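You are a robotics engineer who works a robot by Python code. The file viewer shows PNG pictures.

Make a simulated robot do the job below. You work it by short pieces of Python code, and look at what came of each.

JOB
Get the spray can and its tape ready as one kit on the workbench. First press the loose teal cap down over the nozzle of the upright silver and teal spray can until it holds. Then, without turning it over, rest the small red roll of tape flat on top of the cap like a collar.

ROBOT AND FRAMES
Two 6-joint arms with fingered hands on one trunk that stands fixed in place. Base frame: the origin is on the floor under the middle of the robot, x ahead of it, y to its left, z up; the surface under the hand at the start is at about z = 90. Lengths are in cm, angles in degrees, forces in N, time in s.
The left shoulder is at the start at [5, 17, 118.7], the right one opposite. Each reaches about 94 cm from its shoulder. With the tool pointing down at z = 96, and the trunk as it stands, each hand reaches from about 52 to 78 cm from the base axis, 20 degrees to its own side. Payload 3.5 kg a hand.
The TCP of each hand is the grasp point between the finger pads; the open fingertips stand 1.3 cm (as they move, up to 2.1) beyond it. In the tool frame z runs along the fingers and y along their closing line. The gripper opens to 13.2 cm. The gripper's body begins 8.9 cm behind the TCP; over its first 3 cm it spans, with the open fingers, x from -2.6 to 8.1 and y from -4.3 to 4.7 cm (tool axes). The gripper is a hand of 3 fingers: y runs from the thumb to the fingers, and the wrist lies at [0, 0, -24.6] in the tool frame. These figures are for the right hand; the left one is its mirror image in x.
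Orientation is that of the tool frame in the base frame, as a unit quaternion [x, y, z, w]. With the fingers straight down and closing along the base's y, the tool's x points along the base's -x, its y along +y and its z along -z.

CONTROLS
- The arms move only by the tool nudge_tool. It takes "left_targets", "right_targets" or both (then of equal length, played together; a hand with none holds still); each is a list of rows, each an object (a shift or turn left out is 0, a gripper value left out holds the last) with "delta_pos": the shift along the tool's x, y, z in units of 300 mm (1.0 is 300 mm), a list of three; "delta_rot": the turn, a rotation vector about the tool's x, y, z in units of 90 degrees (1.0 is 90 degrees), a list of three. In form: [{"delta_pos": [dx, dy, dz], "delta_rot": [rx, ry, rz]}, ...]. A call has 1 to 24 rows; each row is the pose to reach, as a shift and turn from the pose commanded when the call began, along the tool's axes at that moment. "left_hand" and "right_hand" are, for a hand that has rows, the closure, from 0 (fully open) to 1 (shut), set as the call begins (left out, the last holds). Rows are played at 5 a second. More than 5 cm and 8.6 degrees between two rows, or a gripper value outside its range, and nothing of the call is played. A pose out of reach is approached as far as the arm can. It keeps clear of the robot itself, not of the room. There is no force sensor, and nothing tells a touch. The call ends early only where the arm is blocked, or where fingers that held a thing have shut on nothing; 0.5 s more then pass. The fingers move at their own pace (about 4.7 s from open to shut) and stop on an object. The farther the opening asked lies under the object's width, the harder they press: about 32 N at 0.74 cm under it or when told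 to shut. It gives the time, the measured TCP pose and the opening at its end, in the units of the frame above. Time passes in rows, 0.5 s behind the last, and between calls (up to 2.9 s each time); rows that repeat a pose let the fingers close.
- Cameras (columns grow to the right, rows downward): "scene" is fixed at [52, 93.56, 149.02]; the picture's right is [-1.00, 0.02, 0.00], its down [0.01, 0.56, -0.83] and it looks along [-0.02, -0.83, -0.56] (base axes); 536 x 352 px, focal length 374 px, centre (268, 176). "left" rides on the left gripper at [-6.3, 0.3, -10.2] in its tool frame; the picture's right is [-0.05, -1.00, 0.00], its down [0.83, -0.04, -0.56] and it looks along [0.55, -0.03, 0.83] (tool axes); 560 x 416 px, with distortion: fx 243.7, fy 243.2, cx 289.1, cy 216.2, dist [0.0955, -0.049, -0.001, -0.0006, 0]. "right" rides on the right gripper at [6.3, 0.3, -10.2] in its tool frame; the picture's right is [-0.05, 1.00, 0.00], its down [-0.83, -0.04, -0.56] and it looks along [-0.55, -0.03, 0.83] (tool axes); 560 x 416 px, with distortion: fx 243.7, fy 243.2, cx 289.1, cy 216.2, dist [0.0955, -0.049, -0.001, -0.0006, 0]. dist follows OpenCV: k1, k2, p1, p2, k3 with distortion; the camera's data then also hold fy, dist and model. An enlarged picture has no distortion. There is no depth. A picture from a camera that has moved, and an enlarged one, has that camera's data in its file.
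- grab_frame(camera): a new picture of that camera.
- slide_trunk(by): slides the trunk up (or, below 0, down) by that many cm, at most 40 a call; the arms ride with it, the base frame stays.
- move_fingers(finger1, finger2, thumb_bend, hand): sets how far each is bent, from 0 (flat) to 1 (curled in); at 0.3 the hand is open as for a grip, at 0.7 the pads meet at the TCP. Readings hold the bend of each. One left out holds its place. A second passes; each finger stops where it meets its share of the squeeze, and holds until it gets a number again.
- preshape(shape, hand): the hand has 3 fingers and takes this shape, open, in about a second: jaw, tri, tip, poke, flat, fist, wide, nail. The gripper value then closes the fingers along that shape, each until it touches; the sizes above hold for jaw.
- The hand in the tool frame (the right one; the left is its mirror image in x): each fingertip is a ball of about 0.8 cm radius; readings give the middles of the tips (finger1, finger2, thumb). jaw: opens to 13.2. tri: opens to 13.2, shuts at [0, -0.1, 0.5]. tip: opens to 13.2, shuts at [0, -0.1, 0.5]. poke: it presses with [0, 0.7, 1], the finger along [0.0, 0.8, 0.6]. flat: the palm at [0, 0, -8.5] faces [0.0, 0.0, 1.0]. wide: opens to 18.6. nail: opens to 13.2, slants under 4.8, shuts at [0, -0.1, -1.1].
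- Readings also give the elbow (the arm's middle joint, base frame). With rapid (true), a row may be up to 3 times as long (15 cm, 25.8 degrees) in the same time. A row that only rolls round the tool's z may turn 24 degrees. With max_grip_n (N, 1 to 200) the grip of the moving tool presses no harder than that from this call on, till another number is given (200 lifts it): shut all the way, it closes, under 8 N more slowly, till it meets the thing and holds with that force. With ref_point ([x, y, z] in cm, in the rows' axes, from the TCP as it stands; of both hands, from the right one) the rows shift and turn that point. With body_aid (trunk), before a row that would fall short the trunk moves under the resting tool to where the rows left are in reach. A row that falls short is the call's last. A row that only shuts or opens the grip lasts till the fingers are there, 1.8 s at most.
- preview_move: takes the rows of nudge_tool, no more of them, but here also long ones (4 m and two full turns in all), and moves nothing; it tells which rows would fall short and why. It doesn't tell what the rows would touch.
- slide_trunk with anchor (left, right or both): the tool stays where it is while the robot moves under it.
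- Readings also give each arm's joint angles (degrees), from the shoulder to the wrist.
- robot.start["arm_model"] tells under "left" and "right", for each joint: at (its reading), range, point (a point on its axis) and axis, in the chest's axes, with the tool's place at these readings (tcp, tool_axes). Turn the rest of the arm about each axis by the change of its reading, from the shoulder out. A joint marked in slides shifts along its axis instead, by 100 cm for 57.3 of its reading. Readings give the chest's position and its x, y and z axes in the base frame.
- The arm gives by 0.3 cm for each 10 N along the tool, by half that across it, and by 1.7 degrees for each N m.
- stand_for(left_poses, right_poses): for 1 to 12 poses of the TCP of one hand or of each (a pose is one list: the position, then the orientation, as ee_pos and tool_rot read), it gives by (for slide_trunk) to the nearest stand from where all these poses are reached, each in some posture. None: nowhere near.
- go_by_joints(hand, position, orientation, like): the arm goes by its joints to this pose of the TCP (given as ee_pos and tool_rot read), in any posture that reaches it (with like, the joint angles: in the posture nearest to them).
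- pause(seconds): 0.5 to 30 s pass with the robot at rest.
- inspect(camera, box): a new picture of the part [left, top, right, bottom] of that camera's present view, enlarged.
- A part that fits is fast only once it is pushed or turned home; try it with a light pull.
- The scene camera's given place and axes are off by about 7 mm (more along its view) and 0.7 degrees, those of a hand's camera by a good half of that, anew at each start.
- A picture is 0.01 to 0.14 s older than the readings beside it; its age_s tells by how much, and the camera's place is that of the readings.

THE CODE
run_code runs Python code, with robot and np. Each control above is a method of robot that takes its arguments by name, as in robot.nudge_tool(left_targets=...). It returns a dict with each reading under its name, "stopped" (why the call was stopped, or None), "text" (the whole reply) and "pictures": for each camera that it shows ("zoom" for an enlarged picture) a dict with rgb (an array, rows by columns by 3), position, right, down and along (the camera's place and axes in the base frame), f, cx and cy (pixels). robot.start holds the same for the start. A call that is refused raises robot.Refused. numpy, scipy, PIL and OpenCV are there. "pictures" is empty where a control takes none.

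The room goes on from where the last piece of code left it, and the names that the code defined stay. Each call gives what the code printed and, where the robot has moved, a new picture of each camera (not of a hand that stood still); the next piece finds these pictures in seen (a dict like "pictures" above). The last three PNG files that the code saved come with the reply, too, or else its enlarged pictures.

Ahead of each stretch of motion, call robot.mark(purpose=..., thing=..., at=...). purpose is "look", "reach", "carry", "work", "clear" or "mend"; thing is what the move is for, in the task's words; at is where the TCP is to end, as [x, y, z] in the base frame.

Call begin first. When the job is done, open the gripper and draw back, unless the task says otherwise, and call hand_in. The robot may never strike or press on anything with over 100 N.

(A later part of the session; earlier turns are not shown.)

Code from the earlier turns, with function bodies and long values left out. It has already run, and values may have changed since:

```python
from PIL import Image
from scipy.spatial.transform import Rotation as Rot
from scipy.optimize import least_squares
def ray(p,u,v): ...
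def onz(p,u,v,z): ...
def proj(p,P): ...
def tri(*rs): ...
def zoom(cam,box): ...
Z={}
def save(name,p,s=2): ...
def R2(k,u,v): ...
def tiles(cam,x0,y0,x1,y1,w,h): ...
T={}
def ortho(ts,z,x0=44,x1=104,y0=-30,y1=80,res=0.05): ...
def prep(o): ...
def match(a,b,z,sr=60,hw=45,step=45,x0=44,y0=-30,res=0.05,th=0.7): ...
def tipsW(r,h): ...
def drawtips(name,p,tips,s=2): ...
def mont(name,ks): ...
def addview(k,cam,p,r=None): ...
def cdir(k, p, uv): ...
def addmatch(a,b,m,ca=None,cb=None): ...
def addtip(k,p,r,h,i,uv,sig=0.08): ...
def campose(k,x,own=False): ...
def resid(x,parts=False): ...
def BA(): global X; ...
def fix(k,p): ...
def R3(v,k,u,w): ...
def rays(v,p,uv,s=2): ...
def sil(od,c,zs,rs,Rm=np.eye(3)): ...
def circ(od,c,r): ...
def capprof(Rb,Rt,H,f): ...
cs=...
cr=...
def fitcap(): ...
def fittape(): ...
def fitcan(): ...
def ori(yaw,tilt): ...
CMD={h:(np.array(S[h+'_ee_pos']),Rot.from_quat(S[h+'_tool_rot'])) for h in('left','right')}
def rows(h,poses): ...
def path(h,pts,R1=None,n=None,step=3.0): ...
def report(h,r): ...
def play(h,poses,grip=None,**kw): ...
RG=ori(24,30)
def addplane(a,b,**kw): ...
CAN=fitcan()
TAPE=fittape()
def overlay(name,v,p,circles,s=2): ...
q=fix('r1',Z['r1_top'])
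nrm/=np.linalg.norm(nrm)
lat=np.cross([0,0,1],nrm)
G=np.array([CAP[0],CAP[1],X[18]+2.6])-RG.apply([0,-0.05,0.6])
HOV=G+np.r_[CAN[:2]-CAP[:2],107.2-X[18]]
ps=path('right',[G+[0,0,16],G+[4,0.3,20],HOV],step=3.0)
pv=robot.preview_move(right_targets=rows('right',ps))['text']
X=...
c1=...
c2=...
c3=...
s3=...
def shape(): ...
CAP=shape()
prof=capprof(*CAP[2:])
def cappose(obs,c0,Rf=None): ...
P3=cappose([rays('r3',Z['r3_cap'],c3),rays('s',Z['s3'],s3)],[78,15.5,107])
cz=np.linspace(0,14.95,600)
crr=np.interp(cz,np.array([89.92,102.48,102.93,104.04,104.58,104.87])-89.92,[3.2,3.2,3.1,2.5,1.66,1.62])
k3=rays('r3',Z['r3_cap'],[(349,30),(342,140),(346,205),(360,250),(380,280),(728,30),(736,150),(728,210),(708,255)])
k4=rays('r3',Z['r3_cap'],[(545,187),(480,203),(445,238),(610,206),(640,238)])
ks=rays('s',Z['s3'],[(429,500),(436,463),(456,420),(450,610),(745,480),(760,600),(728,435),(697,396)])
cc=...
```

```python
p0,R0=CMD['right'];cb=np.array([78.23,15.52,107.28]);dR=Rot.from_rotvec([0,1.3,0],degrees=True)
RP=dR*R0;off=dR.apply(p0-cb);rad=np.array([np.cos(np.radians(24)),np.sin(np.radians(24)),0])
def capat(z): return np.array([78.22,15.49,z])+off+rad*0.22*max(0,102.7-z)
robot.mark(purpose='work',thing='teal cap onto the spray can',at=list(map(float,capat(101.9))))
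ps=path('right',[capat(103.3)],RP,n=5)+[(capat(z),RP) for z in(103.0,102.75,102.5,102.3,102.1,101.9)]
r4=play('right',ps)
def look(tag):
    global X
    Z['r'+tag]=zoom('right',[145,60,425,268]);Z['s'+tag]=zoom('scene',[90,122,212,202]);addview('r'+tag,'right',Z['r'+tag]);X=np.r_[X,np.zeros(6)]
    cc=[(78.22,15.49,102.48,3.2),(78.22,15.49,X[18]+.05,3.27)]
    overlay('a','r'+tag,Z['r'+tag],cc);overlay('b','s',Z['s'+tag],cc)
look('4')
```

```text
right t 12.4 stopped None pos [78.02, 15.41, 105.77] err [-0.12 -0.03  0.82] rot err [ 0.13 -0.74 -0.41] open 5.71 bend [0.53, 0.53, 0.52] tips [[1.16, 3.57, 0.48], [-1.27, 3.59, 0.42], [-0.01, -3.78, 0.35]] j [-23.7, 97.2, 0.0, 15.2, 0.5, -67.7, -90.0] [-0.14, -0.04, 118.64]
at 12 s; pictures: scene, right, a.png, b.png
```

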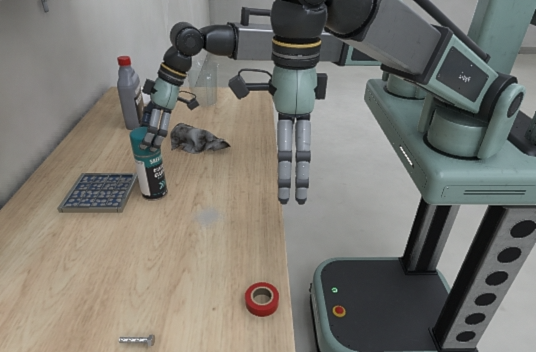

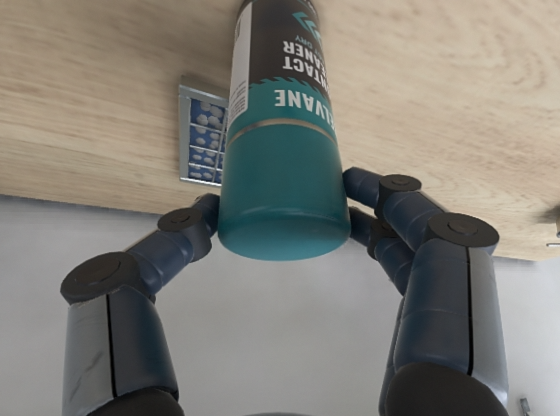

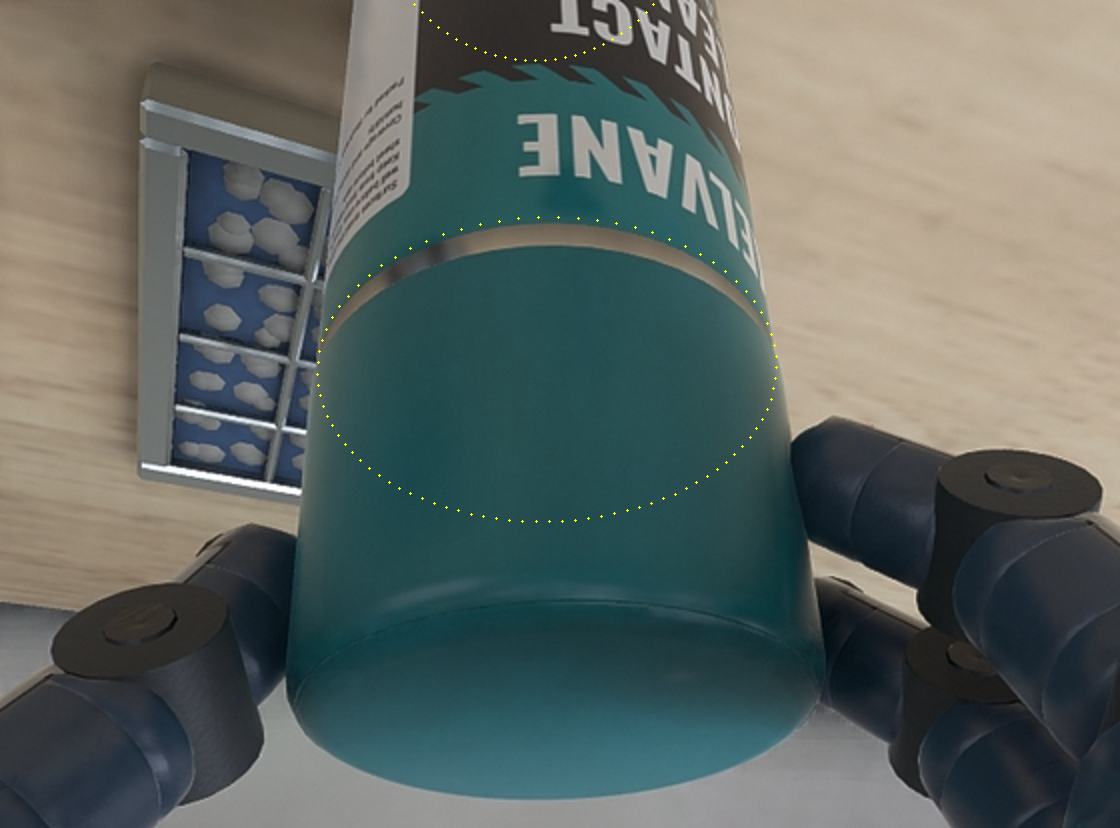

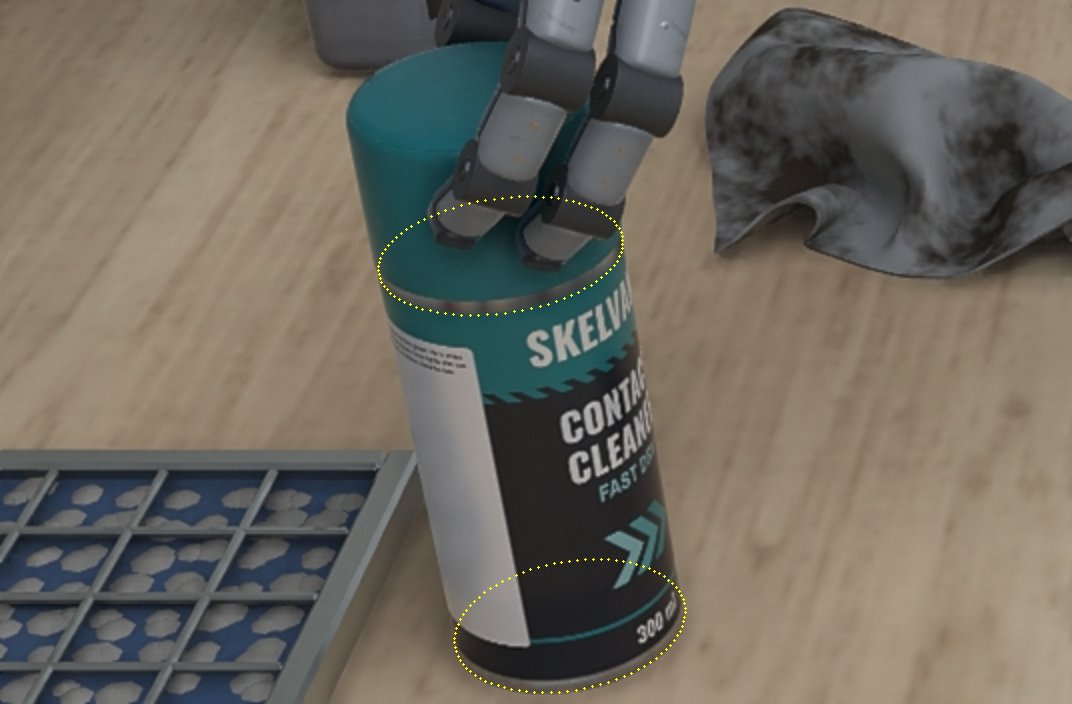

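```python
Z['s4b']=zoom('scene',[96,130,206,202]);Z['r4b']=zoom('right',[215,90,345,187])
save('a',Z['r4b']);save('b',Z['s4b'])
d=np.abs(Z['s4b']['rgb'].astype(int)-Z['s_can']['rgb'].astype(int)).clip(0,63)*4
Image.fromarray(d.astype(np.uint8)).resize((1072,704)).save('c.png')
print(r4['text'])
c4=[(550,246),(470,255),(400,281),(345,322),(305,470),(286,680),(310,735),(380,776),(460,795),(540,800),(630,793),(720,771),(790,732),(823,667),(720,293),(650,260)]
cappose([rays('r4',Z['r4'],c4)],[78,15.5,103])
```

```text
clock: 12.4
left_ee_pos: [47.29, 47.19, 118.82]
left_tool_rot: [0.0, 1.0, 0.002, 0.003]
left_opening: 13.2
left_shape: jaw
left_bend: [0.3, 0.3, 0.3]
left_fingertips: [[-1.16, 7.37, 0.53], [1.24, 7.35, 0.48], [-0.01, -7.51, 0.41]]
left_joint angles: [35.3, 115.6, 0.0, 8.9, -0.1, -115.2, 54.6]
left_elbow: [39.78, 41.76, 139.1]
right_ee_pos: [78.02, 15.41, 105.77]
right_tool_rot: [-0.197, 0.947, 0.055, 0.249]
right_opening: 5.71
right_shape: jaw
right_bend: [0.53, 0.53, 0.52]
right_fingertips: [[1.16, 3.57, 0.48], [-1.27, 3.59, 0.42], [-0.01, -3.78, 0.35]]
right_joint angles: [-23.7, 97.2, 0.0, 15.2, 0.5, -67.7, -90.0]
right_elbow: [58.2, 6.36, 125.86]
right joints allow a turn about the tool's z of: [260.0, -80.0]
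trunk travel left (down, up): [-67.2, 3.8]
chest position: [-0.14, -0.04, 118.64]
chest axes: [[1.0, -0.0001, 0.0011], [0.0001, 1.0, -0.0003], [-0.0011, 0.0003, 1.0]]
cap pose [ 78.37  15.53 102.86   0.41  -0.99] sd [0.01 0.   0.   0.07 0.09] rms 0.007
at 12 s; pictures: a.png, b.png, c.png
```

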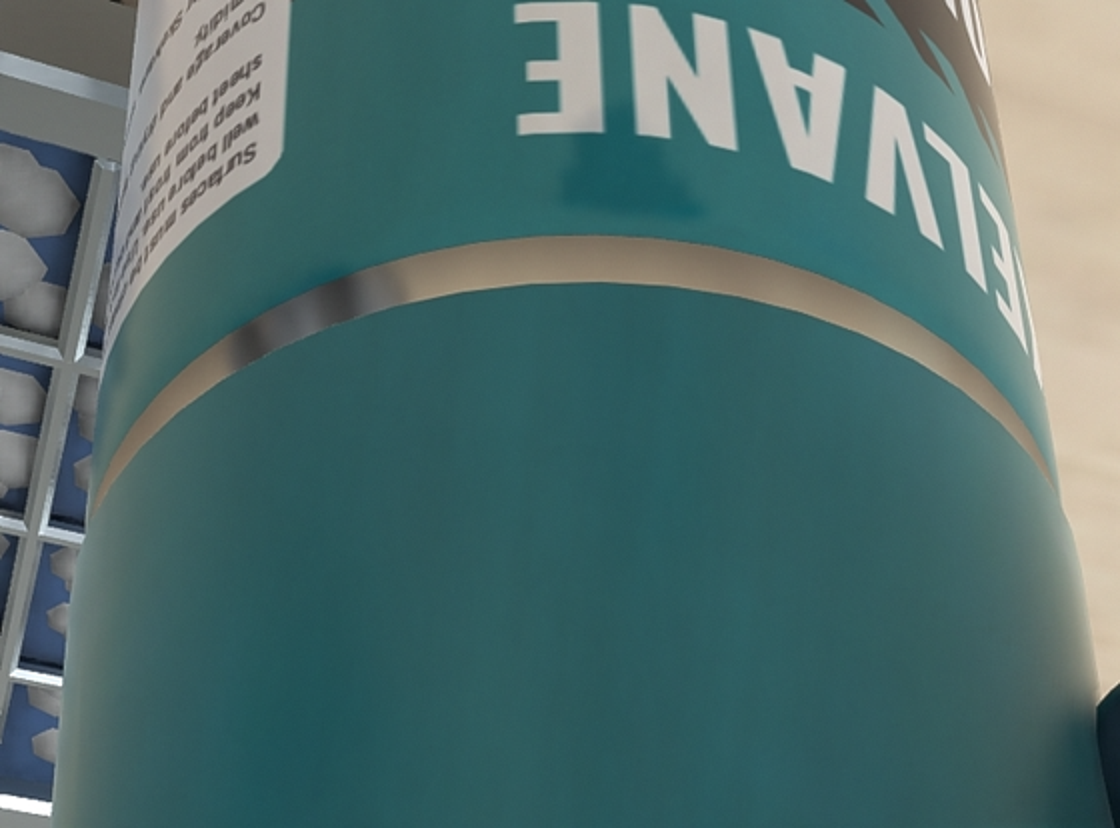

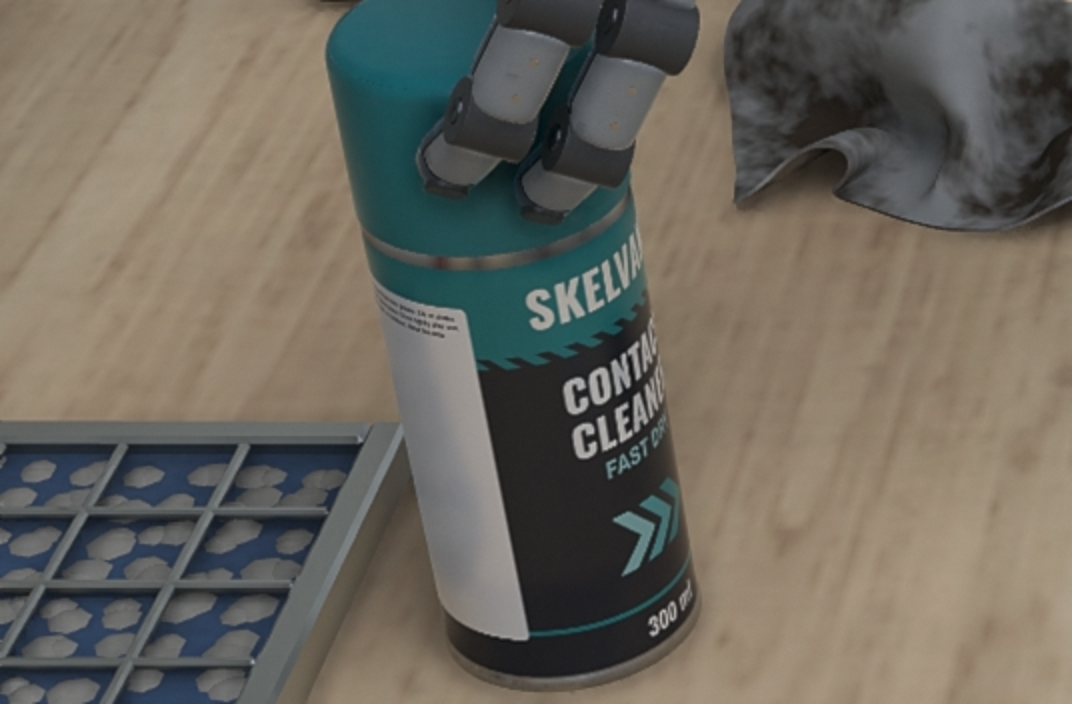

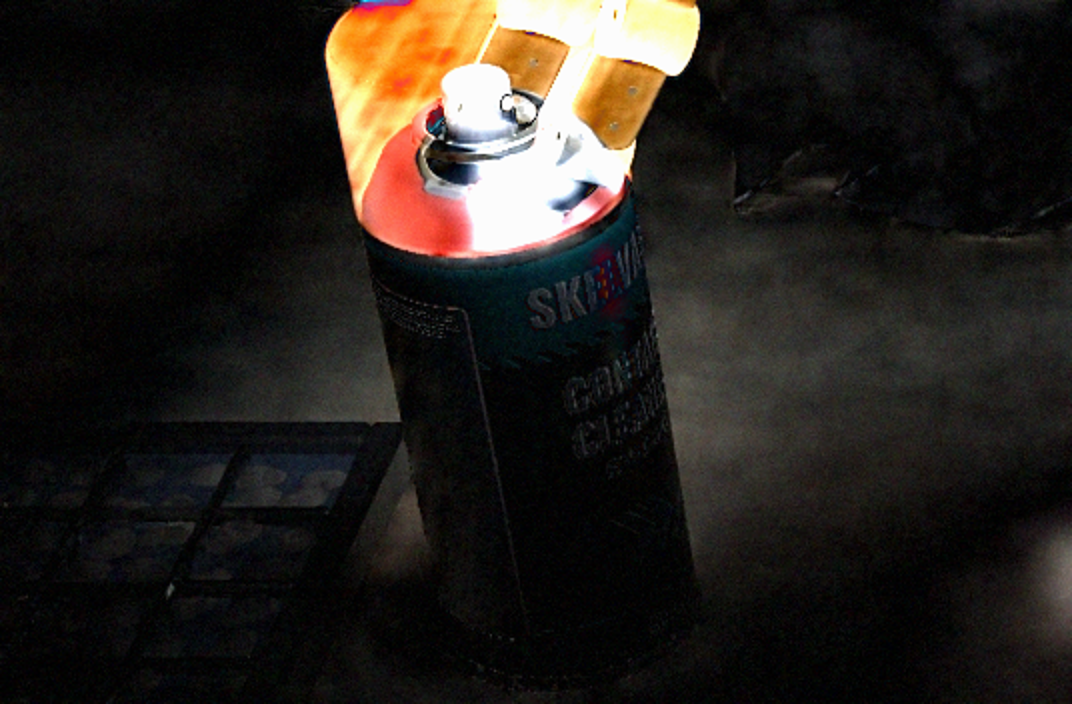

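```python
pb=CMD['right'][0].copy()
ps=[(pb+[0,0,-d]+rad*0.12*d,RP) for d in(0.17,0.34,0.5)]
robot.mark(purpose='work',thing='teal cap onto the spray can',at=list(map(float,ps[-1][0])))
r5=play('right',ps)
Z['s5b']=zoom('scene',[96,130,206,202]);Z['r5b']=zoom('right',[215,90,345,187])
save('a',Z['r5b']);save('b',Z['s5b'])
```

```text
right t 13.2 stopped None pos [77.96, 15.36, 105.75] err [-0.23 -0.1   1.3 ] rot err [ 0.36 -1.06 -0.13] open 5.77 bend [0.53, 0.53, 0.51] tips [[1.16, 3.57, 0.48], [-1.27, 3.59, 0.42], [-0.01, -3.78, 0.35]] j [-23.7, 97.0, 0.0, 15.1, 0.5, -67.4, -90.0] [-0.2, 0.05, 118.61]
at 13 s; pictures: scene, a.png, b.png
```

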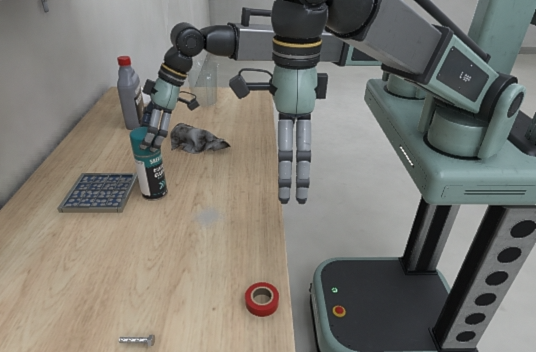

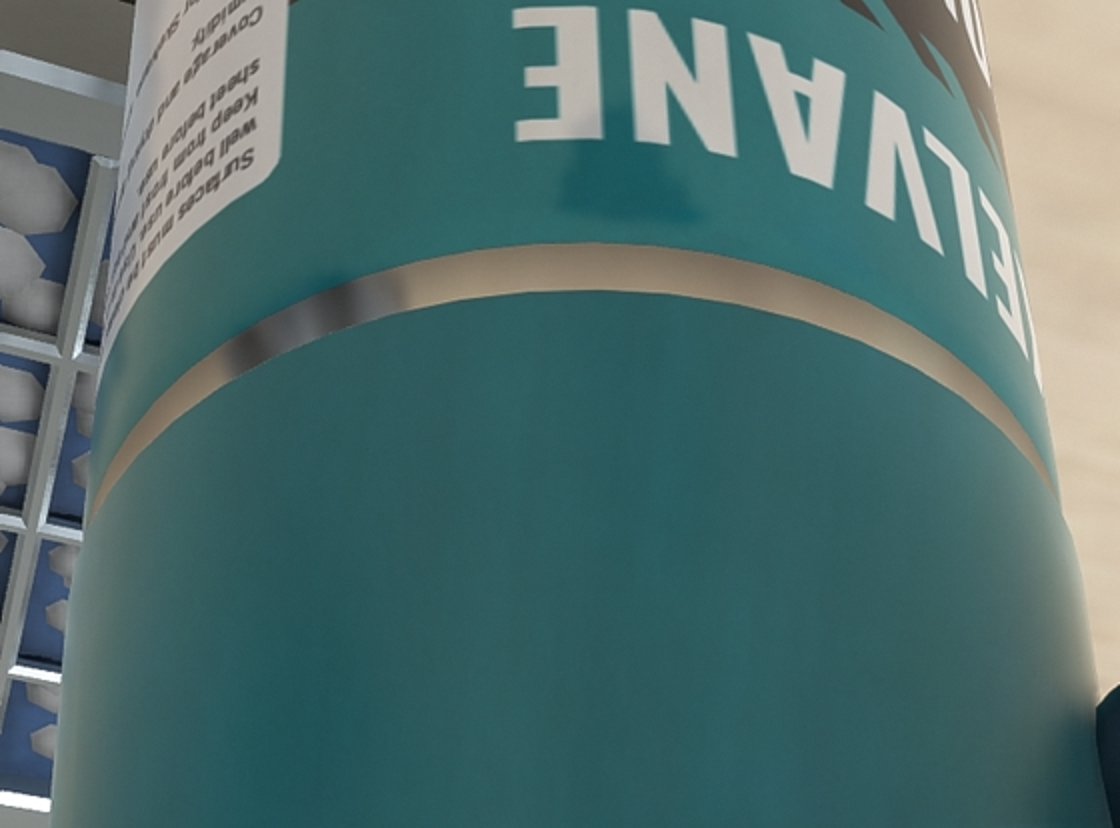

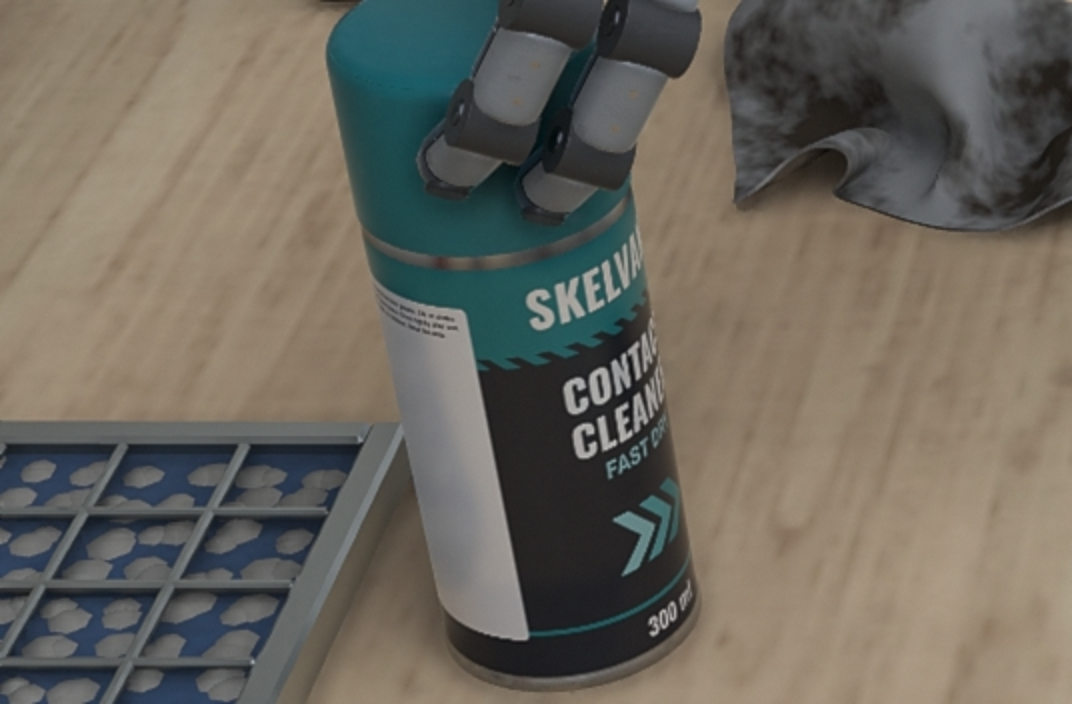

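```python
robot.mark(purpose='work',thing='teal cap, light pull to check it holds',at=list(map(float,capat(103.35))))
r6=play('right',[(capat(z),RP) for z in(101.8,102.3,102.7,103.05,103.35)])
Z['s6b']=zoom('scene',[96,130,206,202]);Z['r6b']=zoom('right',[215,90,345,187])
save('a',Z['r6b']);save('b',Z['s6b'])
```

```text
right t 14.7 stopped None pos [78.19, 15.46, 106.14] err [ 0.21  0.09 -0.26] rot err [-0.05 -0.06 -0.28] open 5.77 bend [0.53, 0.53, 0.51] tips [[1.16, 3.57, 0.48], [-1.27, 3.59, 0.42], [-0.01, -3.78, 0.35]] j [-23.8, 97.7, 0.0, 15.2, 0.5, -68.7, -90.0] [0.07, 0.09, 118.53]
at 15 s; pictures: scene, right, a.png, b.png
```

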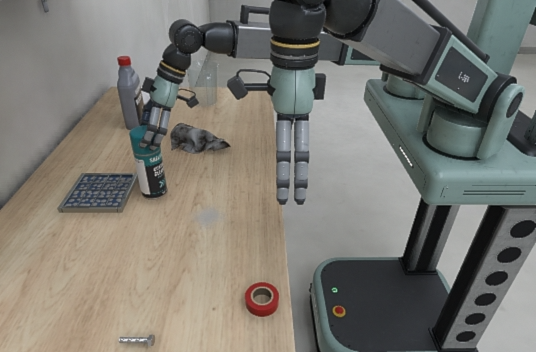

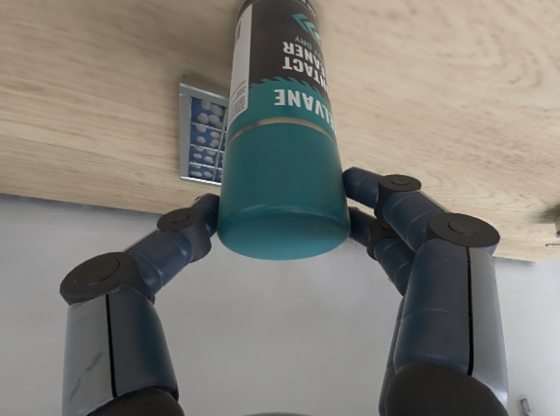

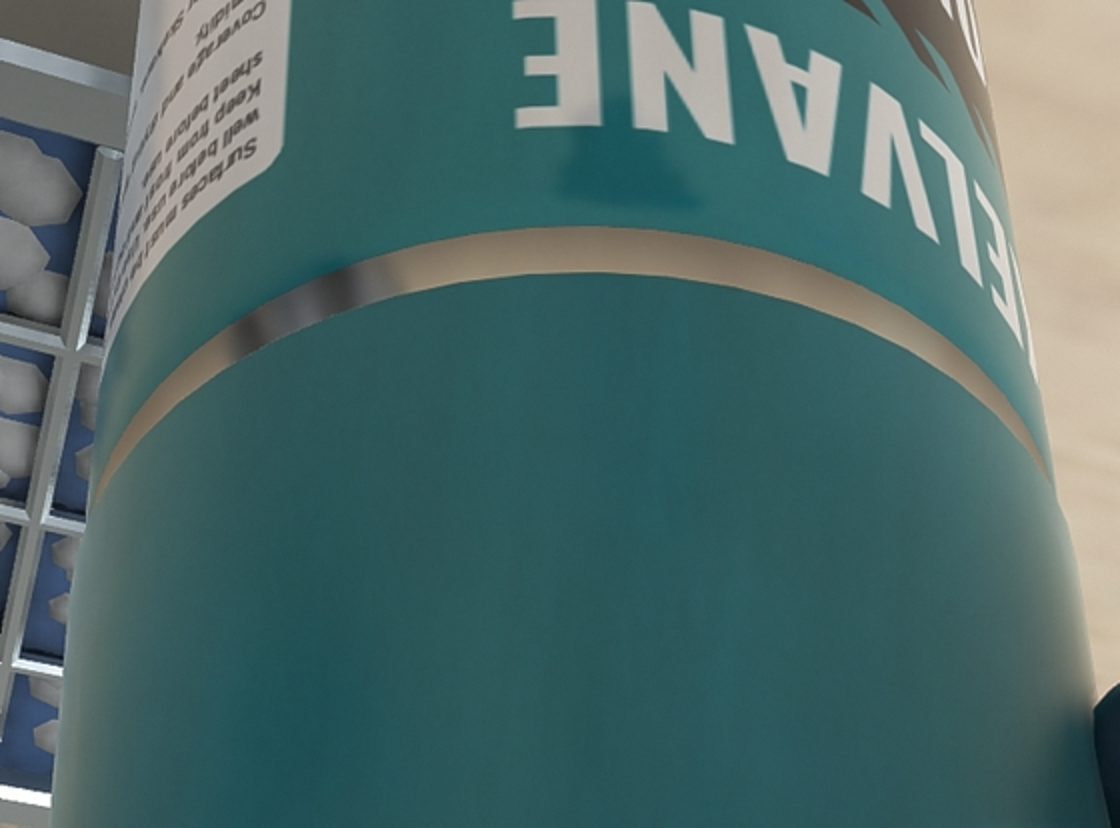

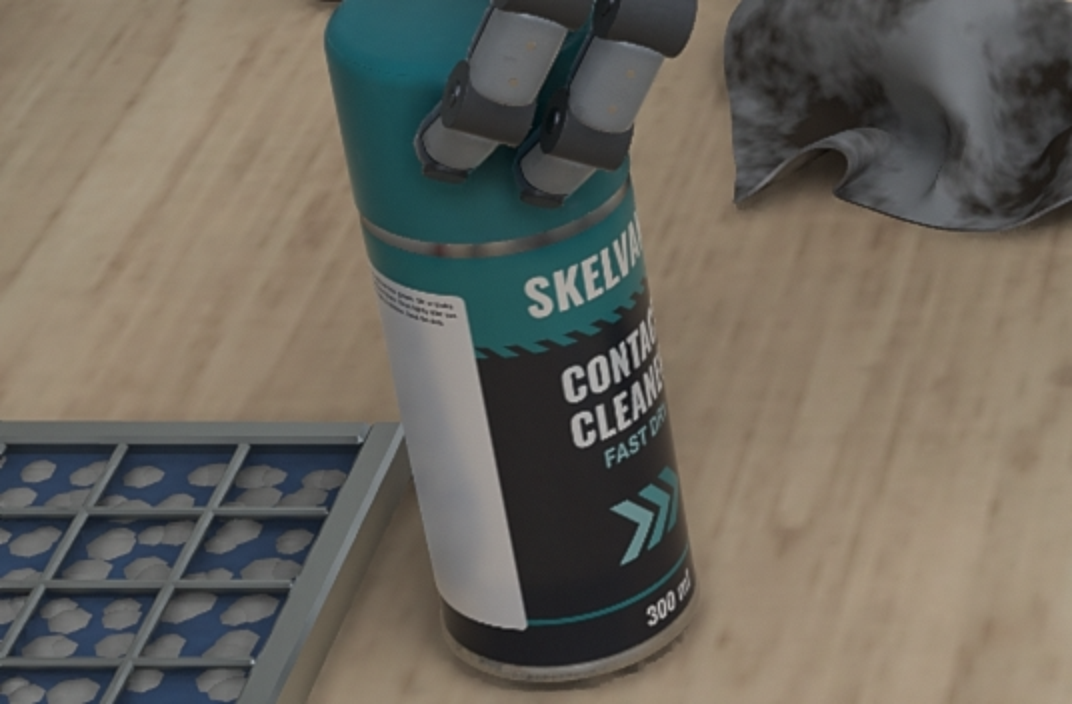

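```python
dn=capat(102.78)-[0.08,0.04,0]
robot.mark(purpose='work',thing='capped spray can, back on the bench',at=list(map(float,dn)))
r=play('right',[(capat(103.05)-[0.06,0.03,0],RP),(dn,RP)])
HOME=np.array([58,-2,113.])
robot.mark(purpose='clear',thing='teal cap',at=list(HOME))
r=play('right',[CMD['right']],grip=0.28)
if r['right_opening']>8.3:
    zt=RP.apply([0,0,1])
    r7=play('right',path('right',[dn-zt*8,dn-zt*9-rad*7,HOME],step=3.6))
    Z['s7b']=zoom('scene',[96,130,206,202]);save('b',Z['s7b'])
```

```text
right t 16.0 stopped None pos [77.99, 15.4, 105.94] err [0.09 0.07 0.11] rot err [-0.02 -0.31 -0.16] open 5.77 bend [0.53, 0.53, 0.51] tips [[1.16, 3.57, 0.48], [-1.27, 3.59, 0.42], [-0.01, -3.78, 0.35]] j [-23.8, 97.4, 0.0, 15.1, 0.5, -68.3, -90.0] [0.04, 0.08, 118.55]
right t 18.1 stopped None pos [77.91, 15.28, 105.77] err [ 0.01 -0.05 -0.06] rot err [ 0.06 -0.18 -0.13] open 9.46 bend [0.41, 0.41, 0.42] tips [[1.14, 5.55, 0.51], [-1.21, 5.59, 0.48], [-0.01, -5.62, 0.43]] j [-23.7, 97.3, 0.0, 15.1, 0.5, -68.3, -90.0] [0.04, 0.08, 118.54]
right t 20.7 stopped None pos [58.05, -2.08, 112.97] err [ 0.05 -0.08 -0.03] rot err [ 0.17 -0.27  0.  ] open 9.46 bend [0.41, 0.41, 0.42] tips [[1.14, 5.55, 0.51], [-1.21, 5.59, 0.48], [-0.01, -5.62, 0.43]] j [-13.2, 110.1, 0.0, 2.3, 5.7, -81.5, -99.9] [-0.0, -0.06, 118.55]
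at 21 s; pictures: scene, right, b.png
```

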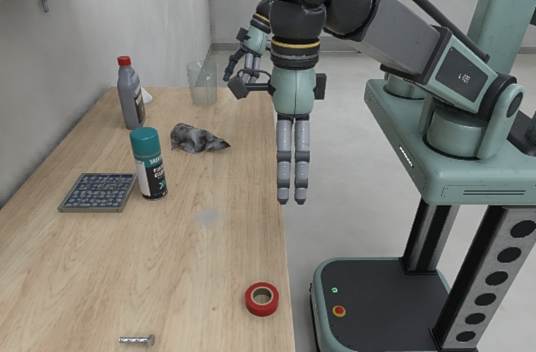

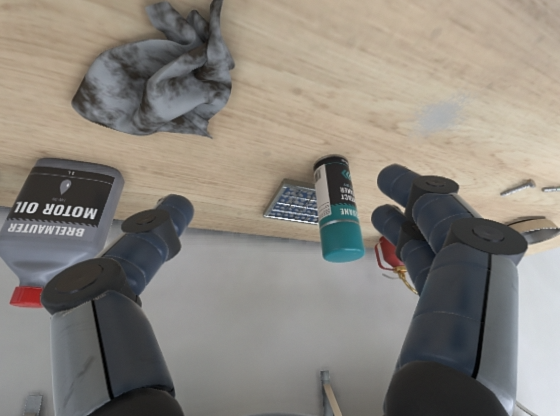

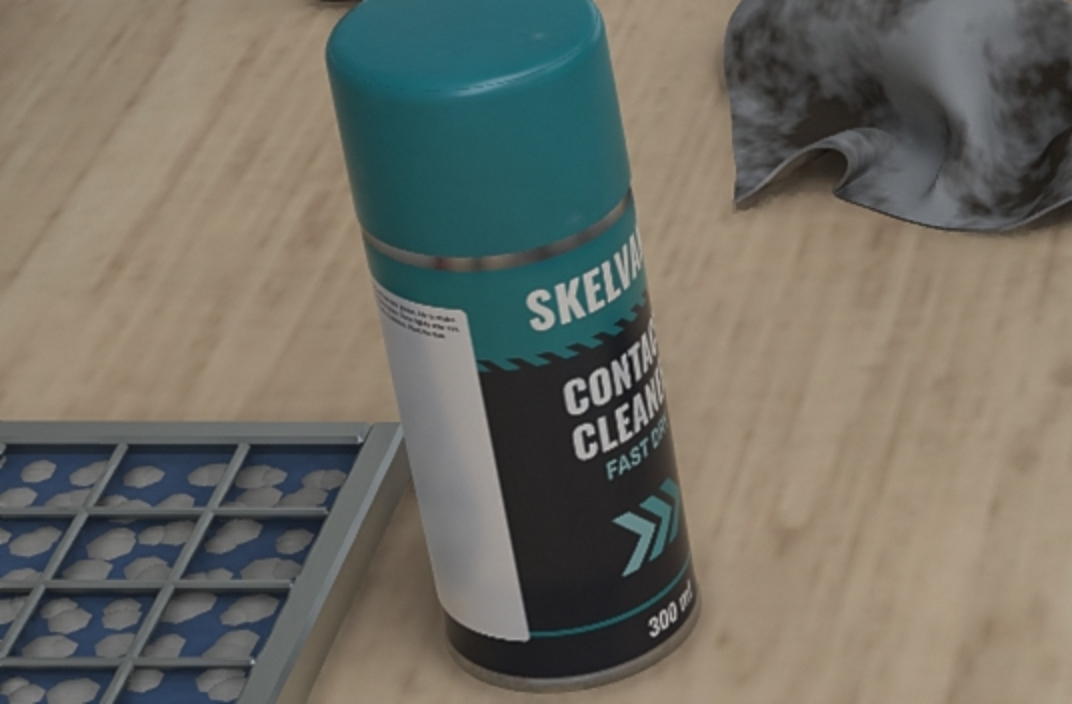

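```python
print(r7['left_ee_pos'],r7['left_tool_rot'])
CMD['left']=(np.array([47.46,47.22,118.69]),CMD['left'][1])
RT=ori(0,14.5)
GT=np.array([TAPE[0],TAPE[1],X[18]+1.35])-RT.apply([0,-0.05,0.5]);print(GT)
ps=path('left',[GT+[-1,0,14],GT+[-0.4,0,3.5]],RT,step=3.2)
pv=robot.preview_move(left_targets=rows('left',ps+[(GT,RT),(GT+[0,0,15],RT),(GT+[27.2,-33.8,19.3],RT),(GT+[27.2,-33.8,17.3],RT)]))['text'];print(pv)
if pv.startswith('every row'):
    robot.mark(purpose='reach',thing='small red roll of tape',at=list(map(float,GT)))
    r8=play('left',ps,grip=0.33)
    Z['l1']=zoom('left',[170,70,410,248]);addview('l1','left',Z['l1']);X=np.r_[X,np.zeros(6)];Z['s8']=zoom('scene',[205,245,325,324])
    cc=[(TAPE[0],TAPE[1],X[18]+TAPE[3],TAPE[2])]
    overlay('a','l1',Z['l1'],cc);drawtips('b',fix('s',Z['s8']),tipsW(r8,'left'))
```

```text
[47.39, 47.21, 118.81] [-0.001, 1.0, 0.003, 0.003]
[50.88 49.35 91.75]
every row is in reach
left fingertips at the last pose, as now bent (base frame): [[79.4, 22.9, 109.0], [77.0, 22.9, 108.4], [78.2, 8.0, 108.8]]
left t 24.1 stopped None pos [50.52, 49.37, 95.48] err [0.04 0.02 0.23] rot err [ 0.26  0.25 -0.2 ] open 8.71 bend [0.44, 0.44, 0.44] tips [[-1.23, 5.05, 0.57], [1.13, 5.1, 0.6], [0.01, -5.33, 0.35]] j [39.3, 90.9, 0.0, 5.2, 8.9, -79.7, 49.9] [0.01, -0.05, 118.55]
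at 24 s; pictures: scene, left, a.png, b.png
```

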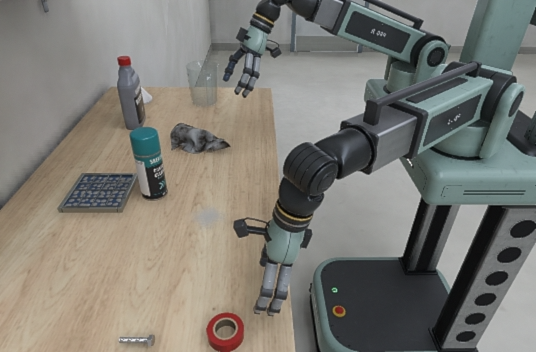

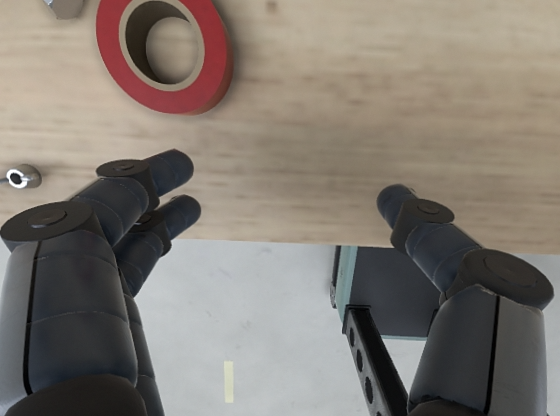

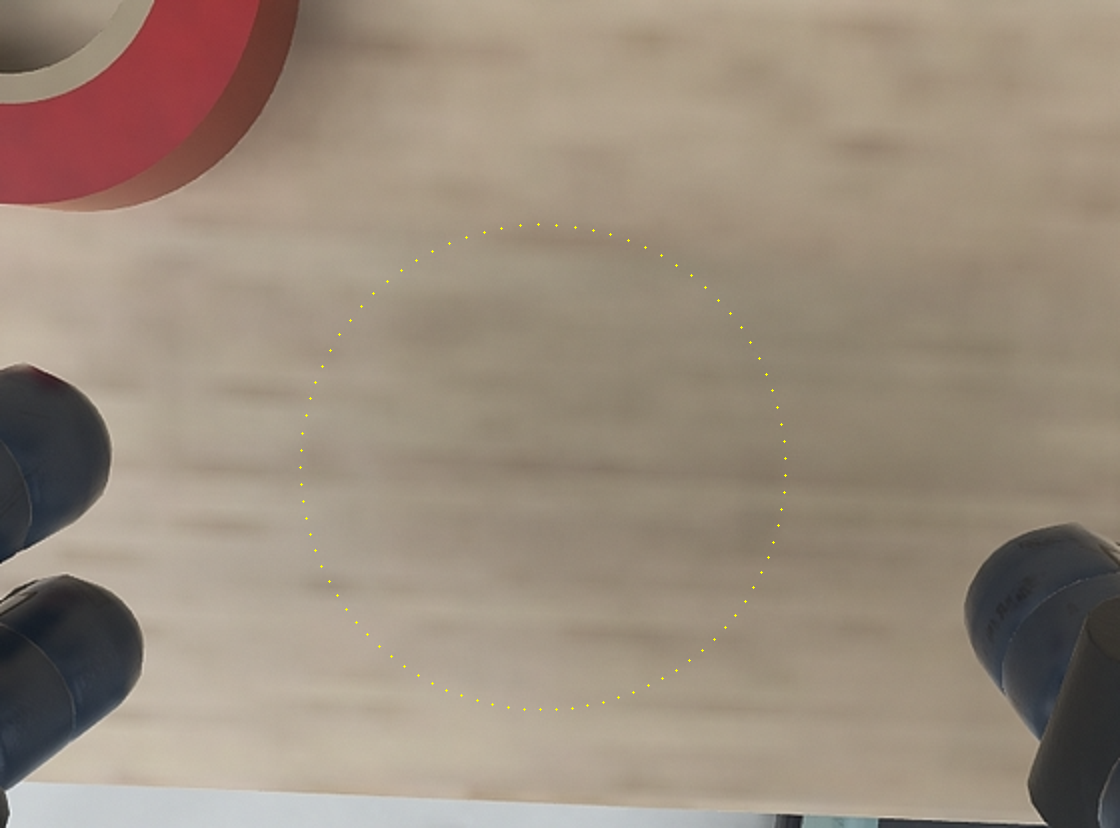

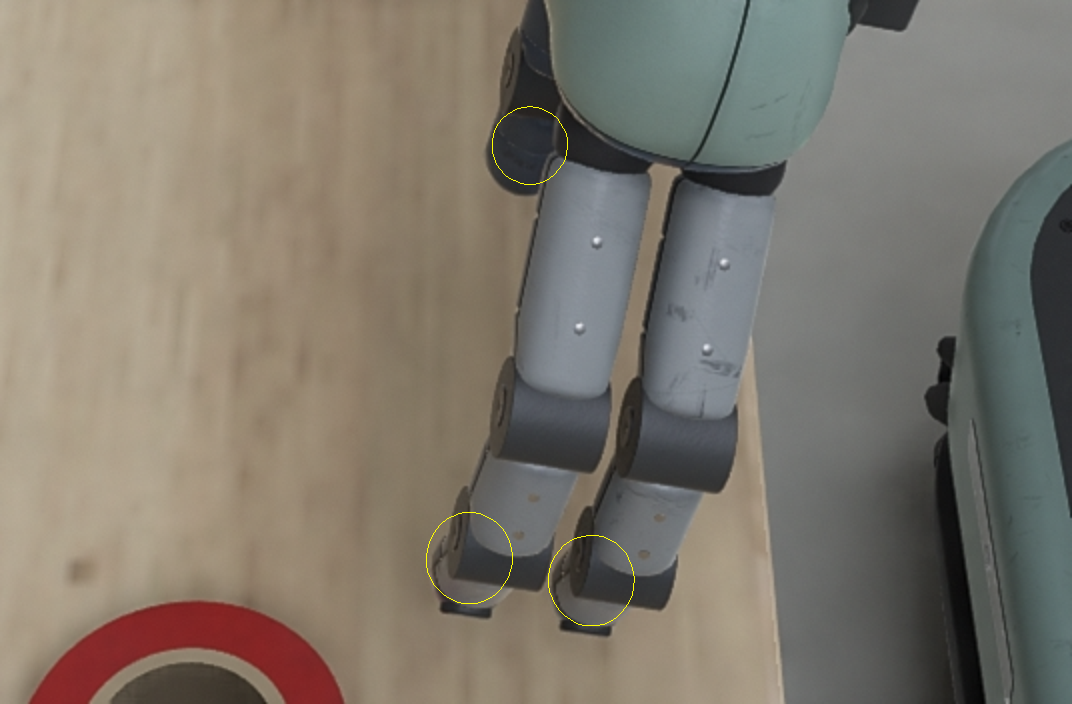

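```python
Z['s9']=zoom('scene',[180,293,270,352]);Z['l2']=zoom('left',[40,0,260,163])
save('a',Z['s9']);save('b',Z['l2'])
f1=robot.grab_frame(camera='scene')['pictures']['scene']
save('c',f1)
```

```text
at 24 s; pictures: a.png, b.png, c.png
```

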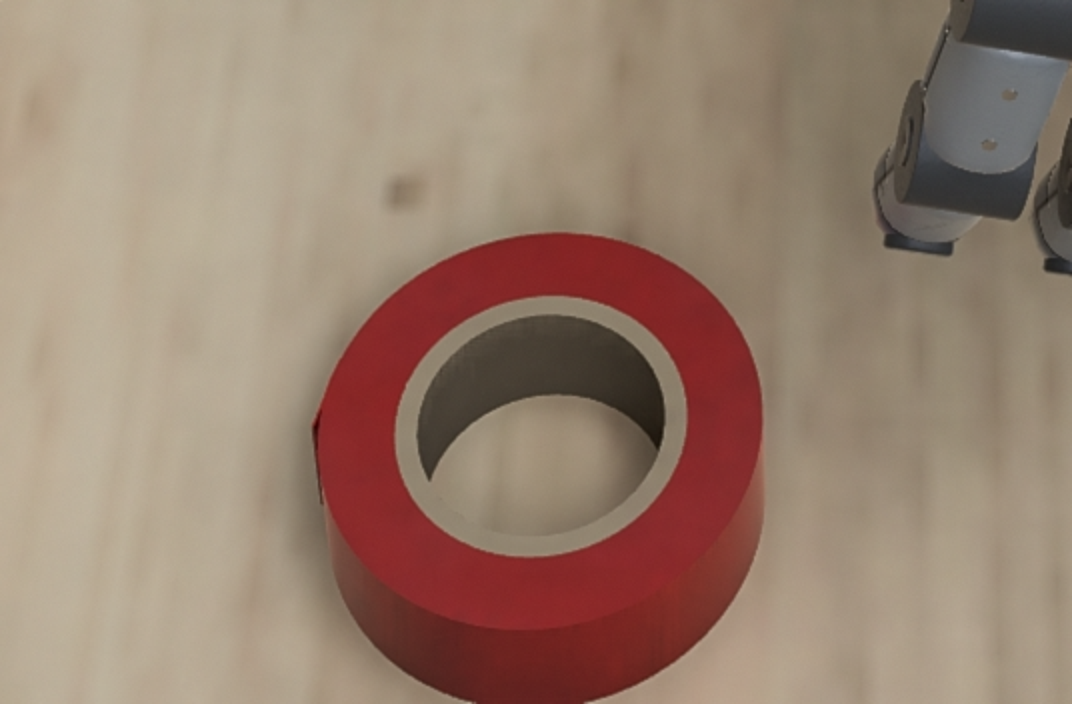

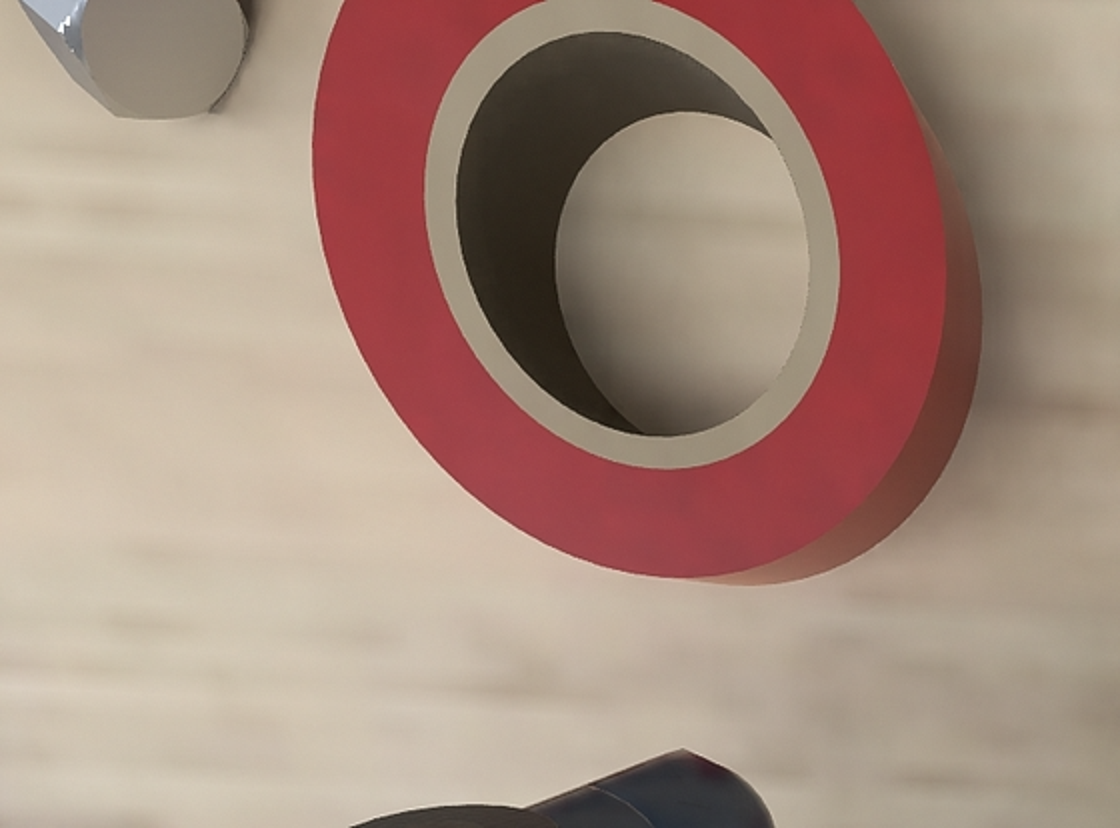

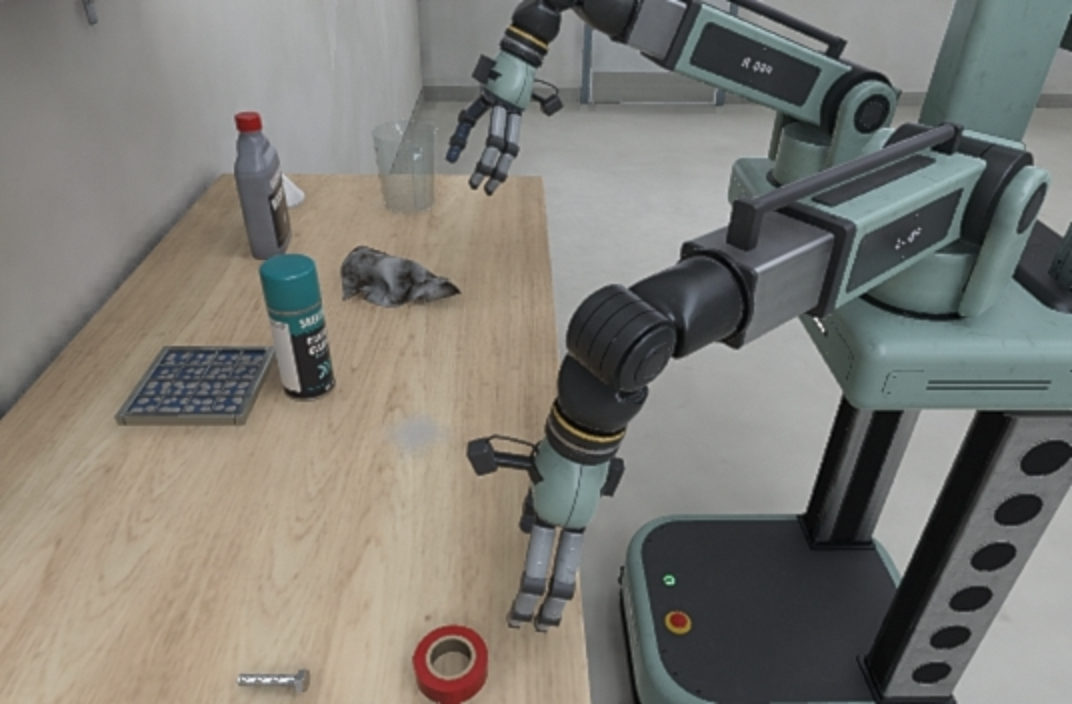

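```python
T['l1']=tiles('left',0,0,560,250,186,138)
addplane('s','l1');addplane('l0','l1');BA()
ta=rays('s',Z['s9'],[(560,232),(460,253),(370,321),(660,252),(735,320),(763,415),(735,515),(640,604),(525,630),(410,602),(340,532)])
tb=rays('l1',Z['l2'],[(340,0),(312,150),(335,290),(410,435),(530,537),(680,577),(800,549),(900,455),(946,280),(925,140),(858,0)])
for obs in([ta],[tb],[ta,tb]):
    s=least_squares(lambda x:np.concatenate([circ(k,[x[0],x[1],X[18]+1.91],x[2]) for k in obs]),[57,55,3.1]);print(s.x,s.fun.std())
T2=s.x
print('free z',least_squares(lambda x:np.concatenate([circ(k,x[:3],x[3]) for k in obs]),[57,55,92,3.1]).x)
print('bolt',onz(fix('l1',Z['l2']),250/2,50/2,X[18]),onz(fix('l1',Z['l2']),215/2,112/2,X[18]))
Z['s_top']=zoom('scene',[102,118,192,177]);Z['r7']=zoom('right',[280,185,400,274]);addview('r7','right',Z['r7']);X=np.r_[X,np.zeros(6)]
CAN=fitcan()
cc=[(CAN[0],CAN[1],107.15,3.1),(CAN[0],CAN[1],102.8,3.23)]
overlay('a','s',Z['s_top'],cc);overlay('b','r7',Z['r7'],cc)
```

```text
s l1 9
[-0.14 -0.23]
l0 l1 6
[-0.14 -0.26]
scene [ 0.    0.88  0.7  -0.25  0.78 -0.76] sd [0.08 0.09 0.13 0.02 0.06 0.04]
right [ 0.28 -0.18 -0.5   0.28  0.46  0.03] sd [0.04 0.07 0.08 0.09 0.09 0.09]
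left [ 0.1   0.2   0.4  -0.05  0.35 -0.26] sd [0.06 0.07 0.1  0.18 0.14 0.11]
table [89.94 -0.02  0.14 -0.  ] [0.09 0.04 0.11 0.03]
[[-0.01 -0.   -0.06 -0.05  0.02 -0.02]
 [-0.01 -0.01  0.   -0.07  0.04  0.05]
 [-0.   -0.02  0.07  0.04  0.01  0.03]
 [ 0.   -0.    0.    0.   -0.    0.  ]
 [ 0.    0.   -0.    0.    0.   -0.  ]
 [-0.   -0.    0.   -0.    0.    0.  ]
 [ 0.03  0.04 -0.01  0.12 -0.09  0.04]]
rms [1.   0.37 0.49 0.54 0.36 0.35 0.46 0.36 0.78 0.59 0.29 0.22 0.38 0.46
 0.62 0.41 0.25 0.35 0.32]
[57.14 55.81  3.1 ] 0.020102726594615143
[57.19 55.83  3.13] 0.014287727289061154
[57.16 55.82  3.11] 0.025730194219161354
free z [57.16 55.83 91.87  3.11]
bolt [59.19 60.59 89.94] [58.6  61.09 89.94]
can [ 78.16  15.47   3.27   3.21 105.94   0.76] [-0.03 -0.04 -0.04  0.03  0.03  0.04  0.    0.   -0.04 -0.01  0.    0.03
  0.02 -0.01  0.02  0.01  0.01 -0.01 -0.02 -0.03  0.02  0.02  0.   -0.01
 -0.03 -0.01  0.02  0.02 -0.04  0.02]
at 24 s; pictures: a.png, b.png
```

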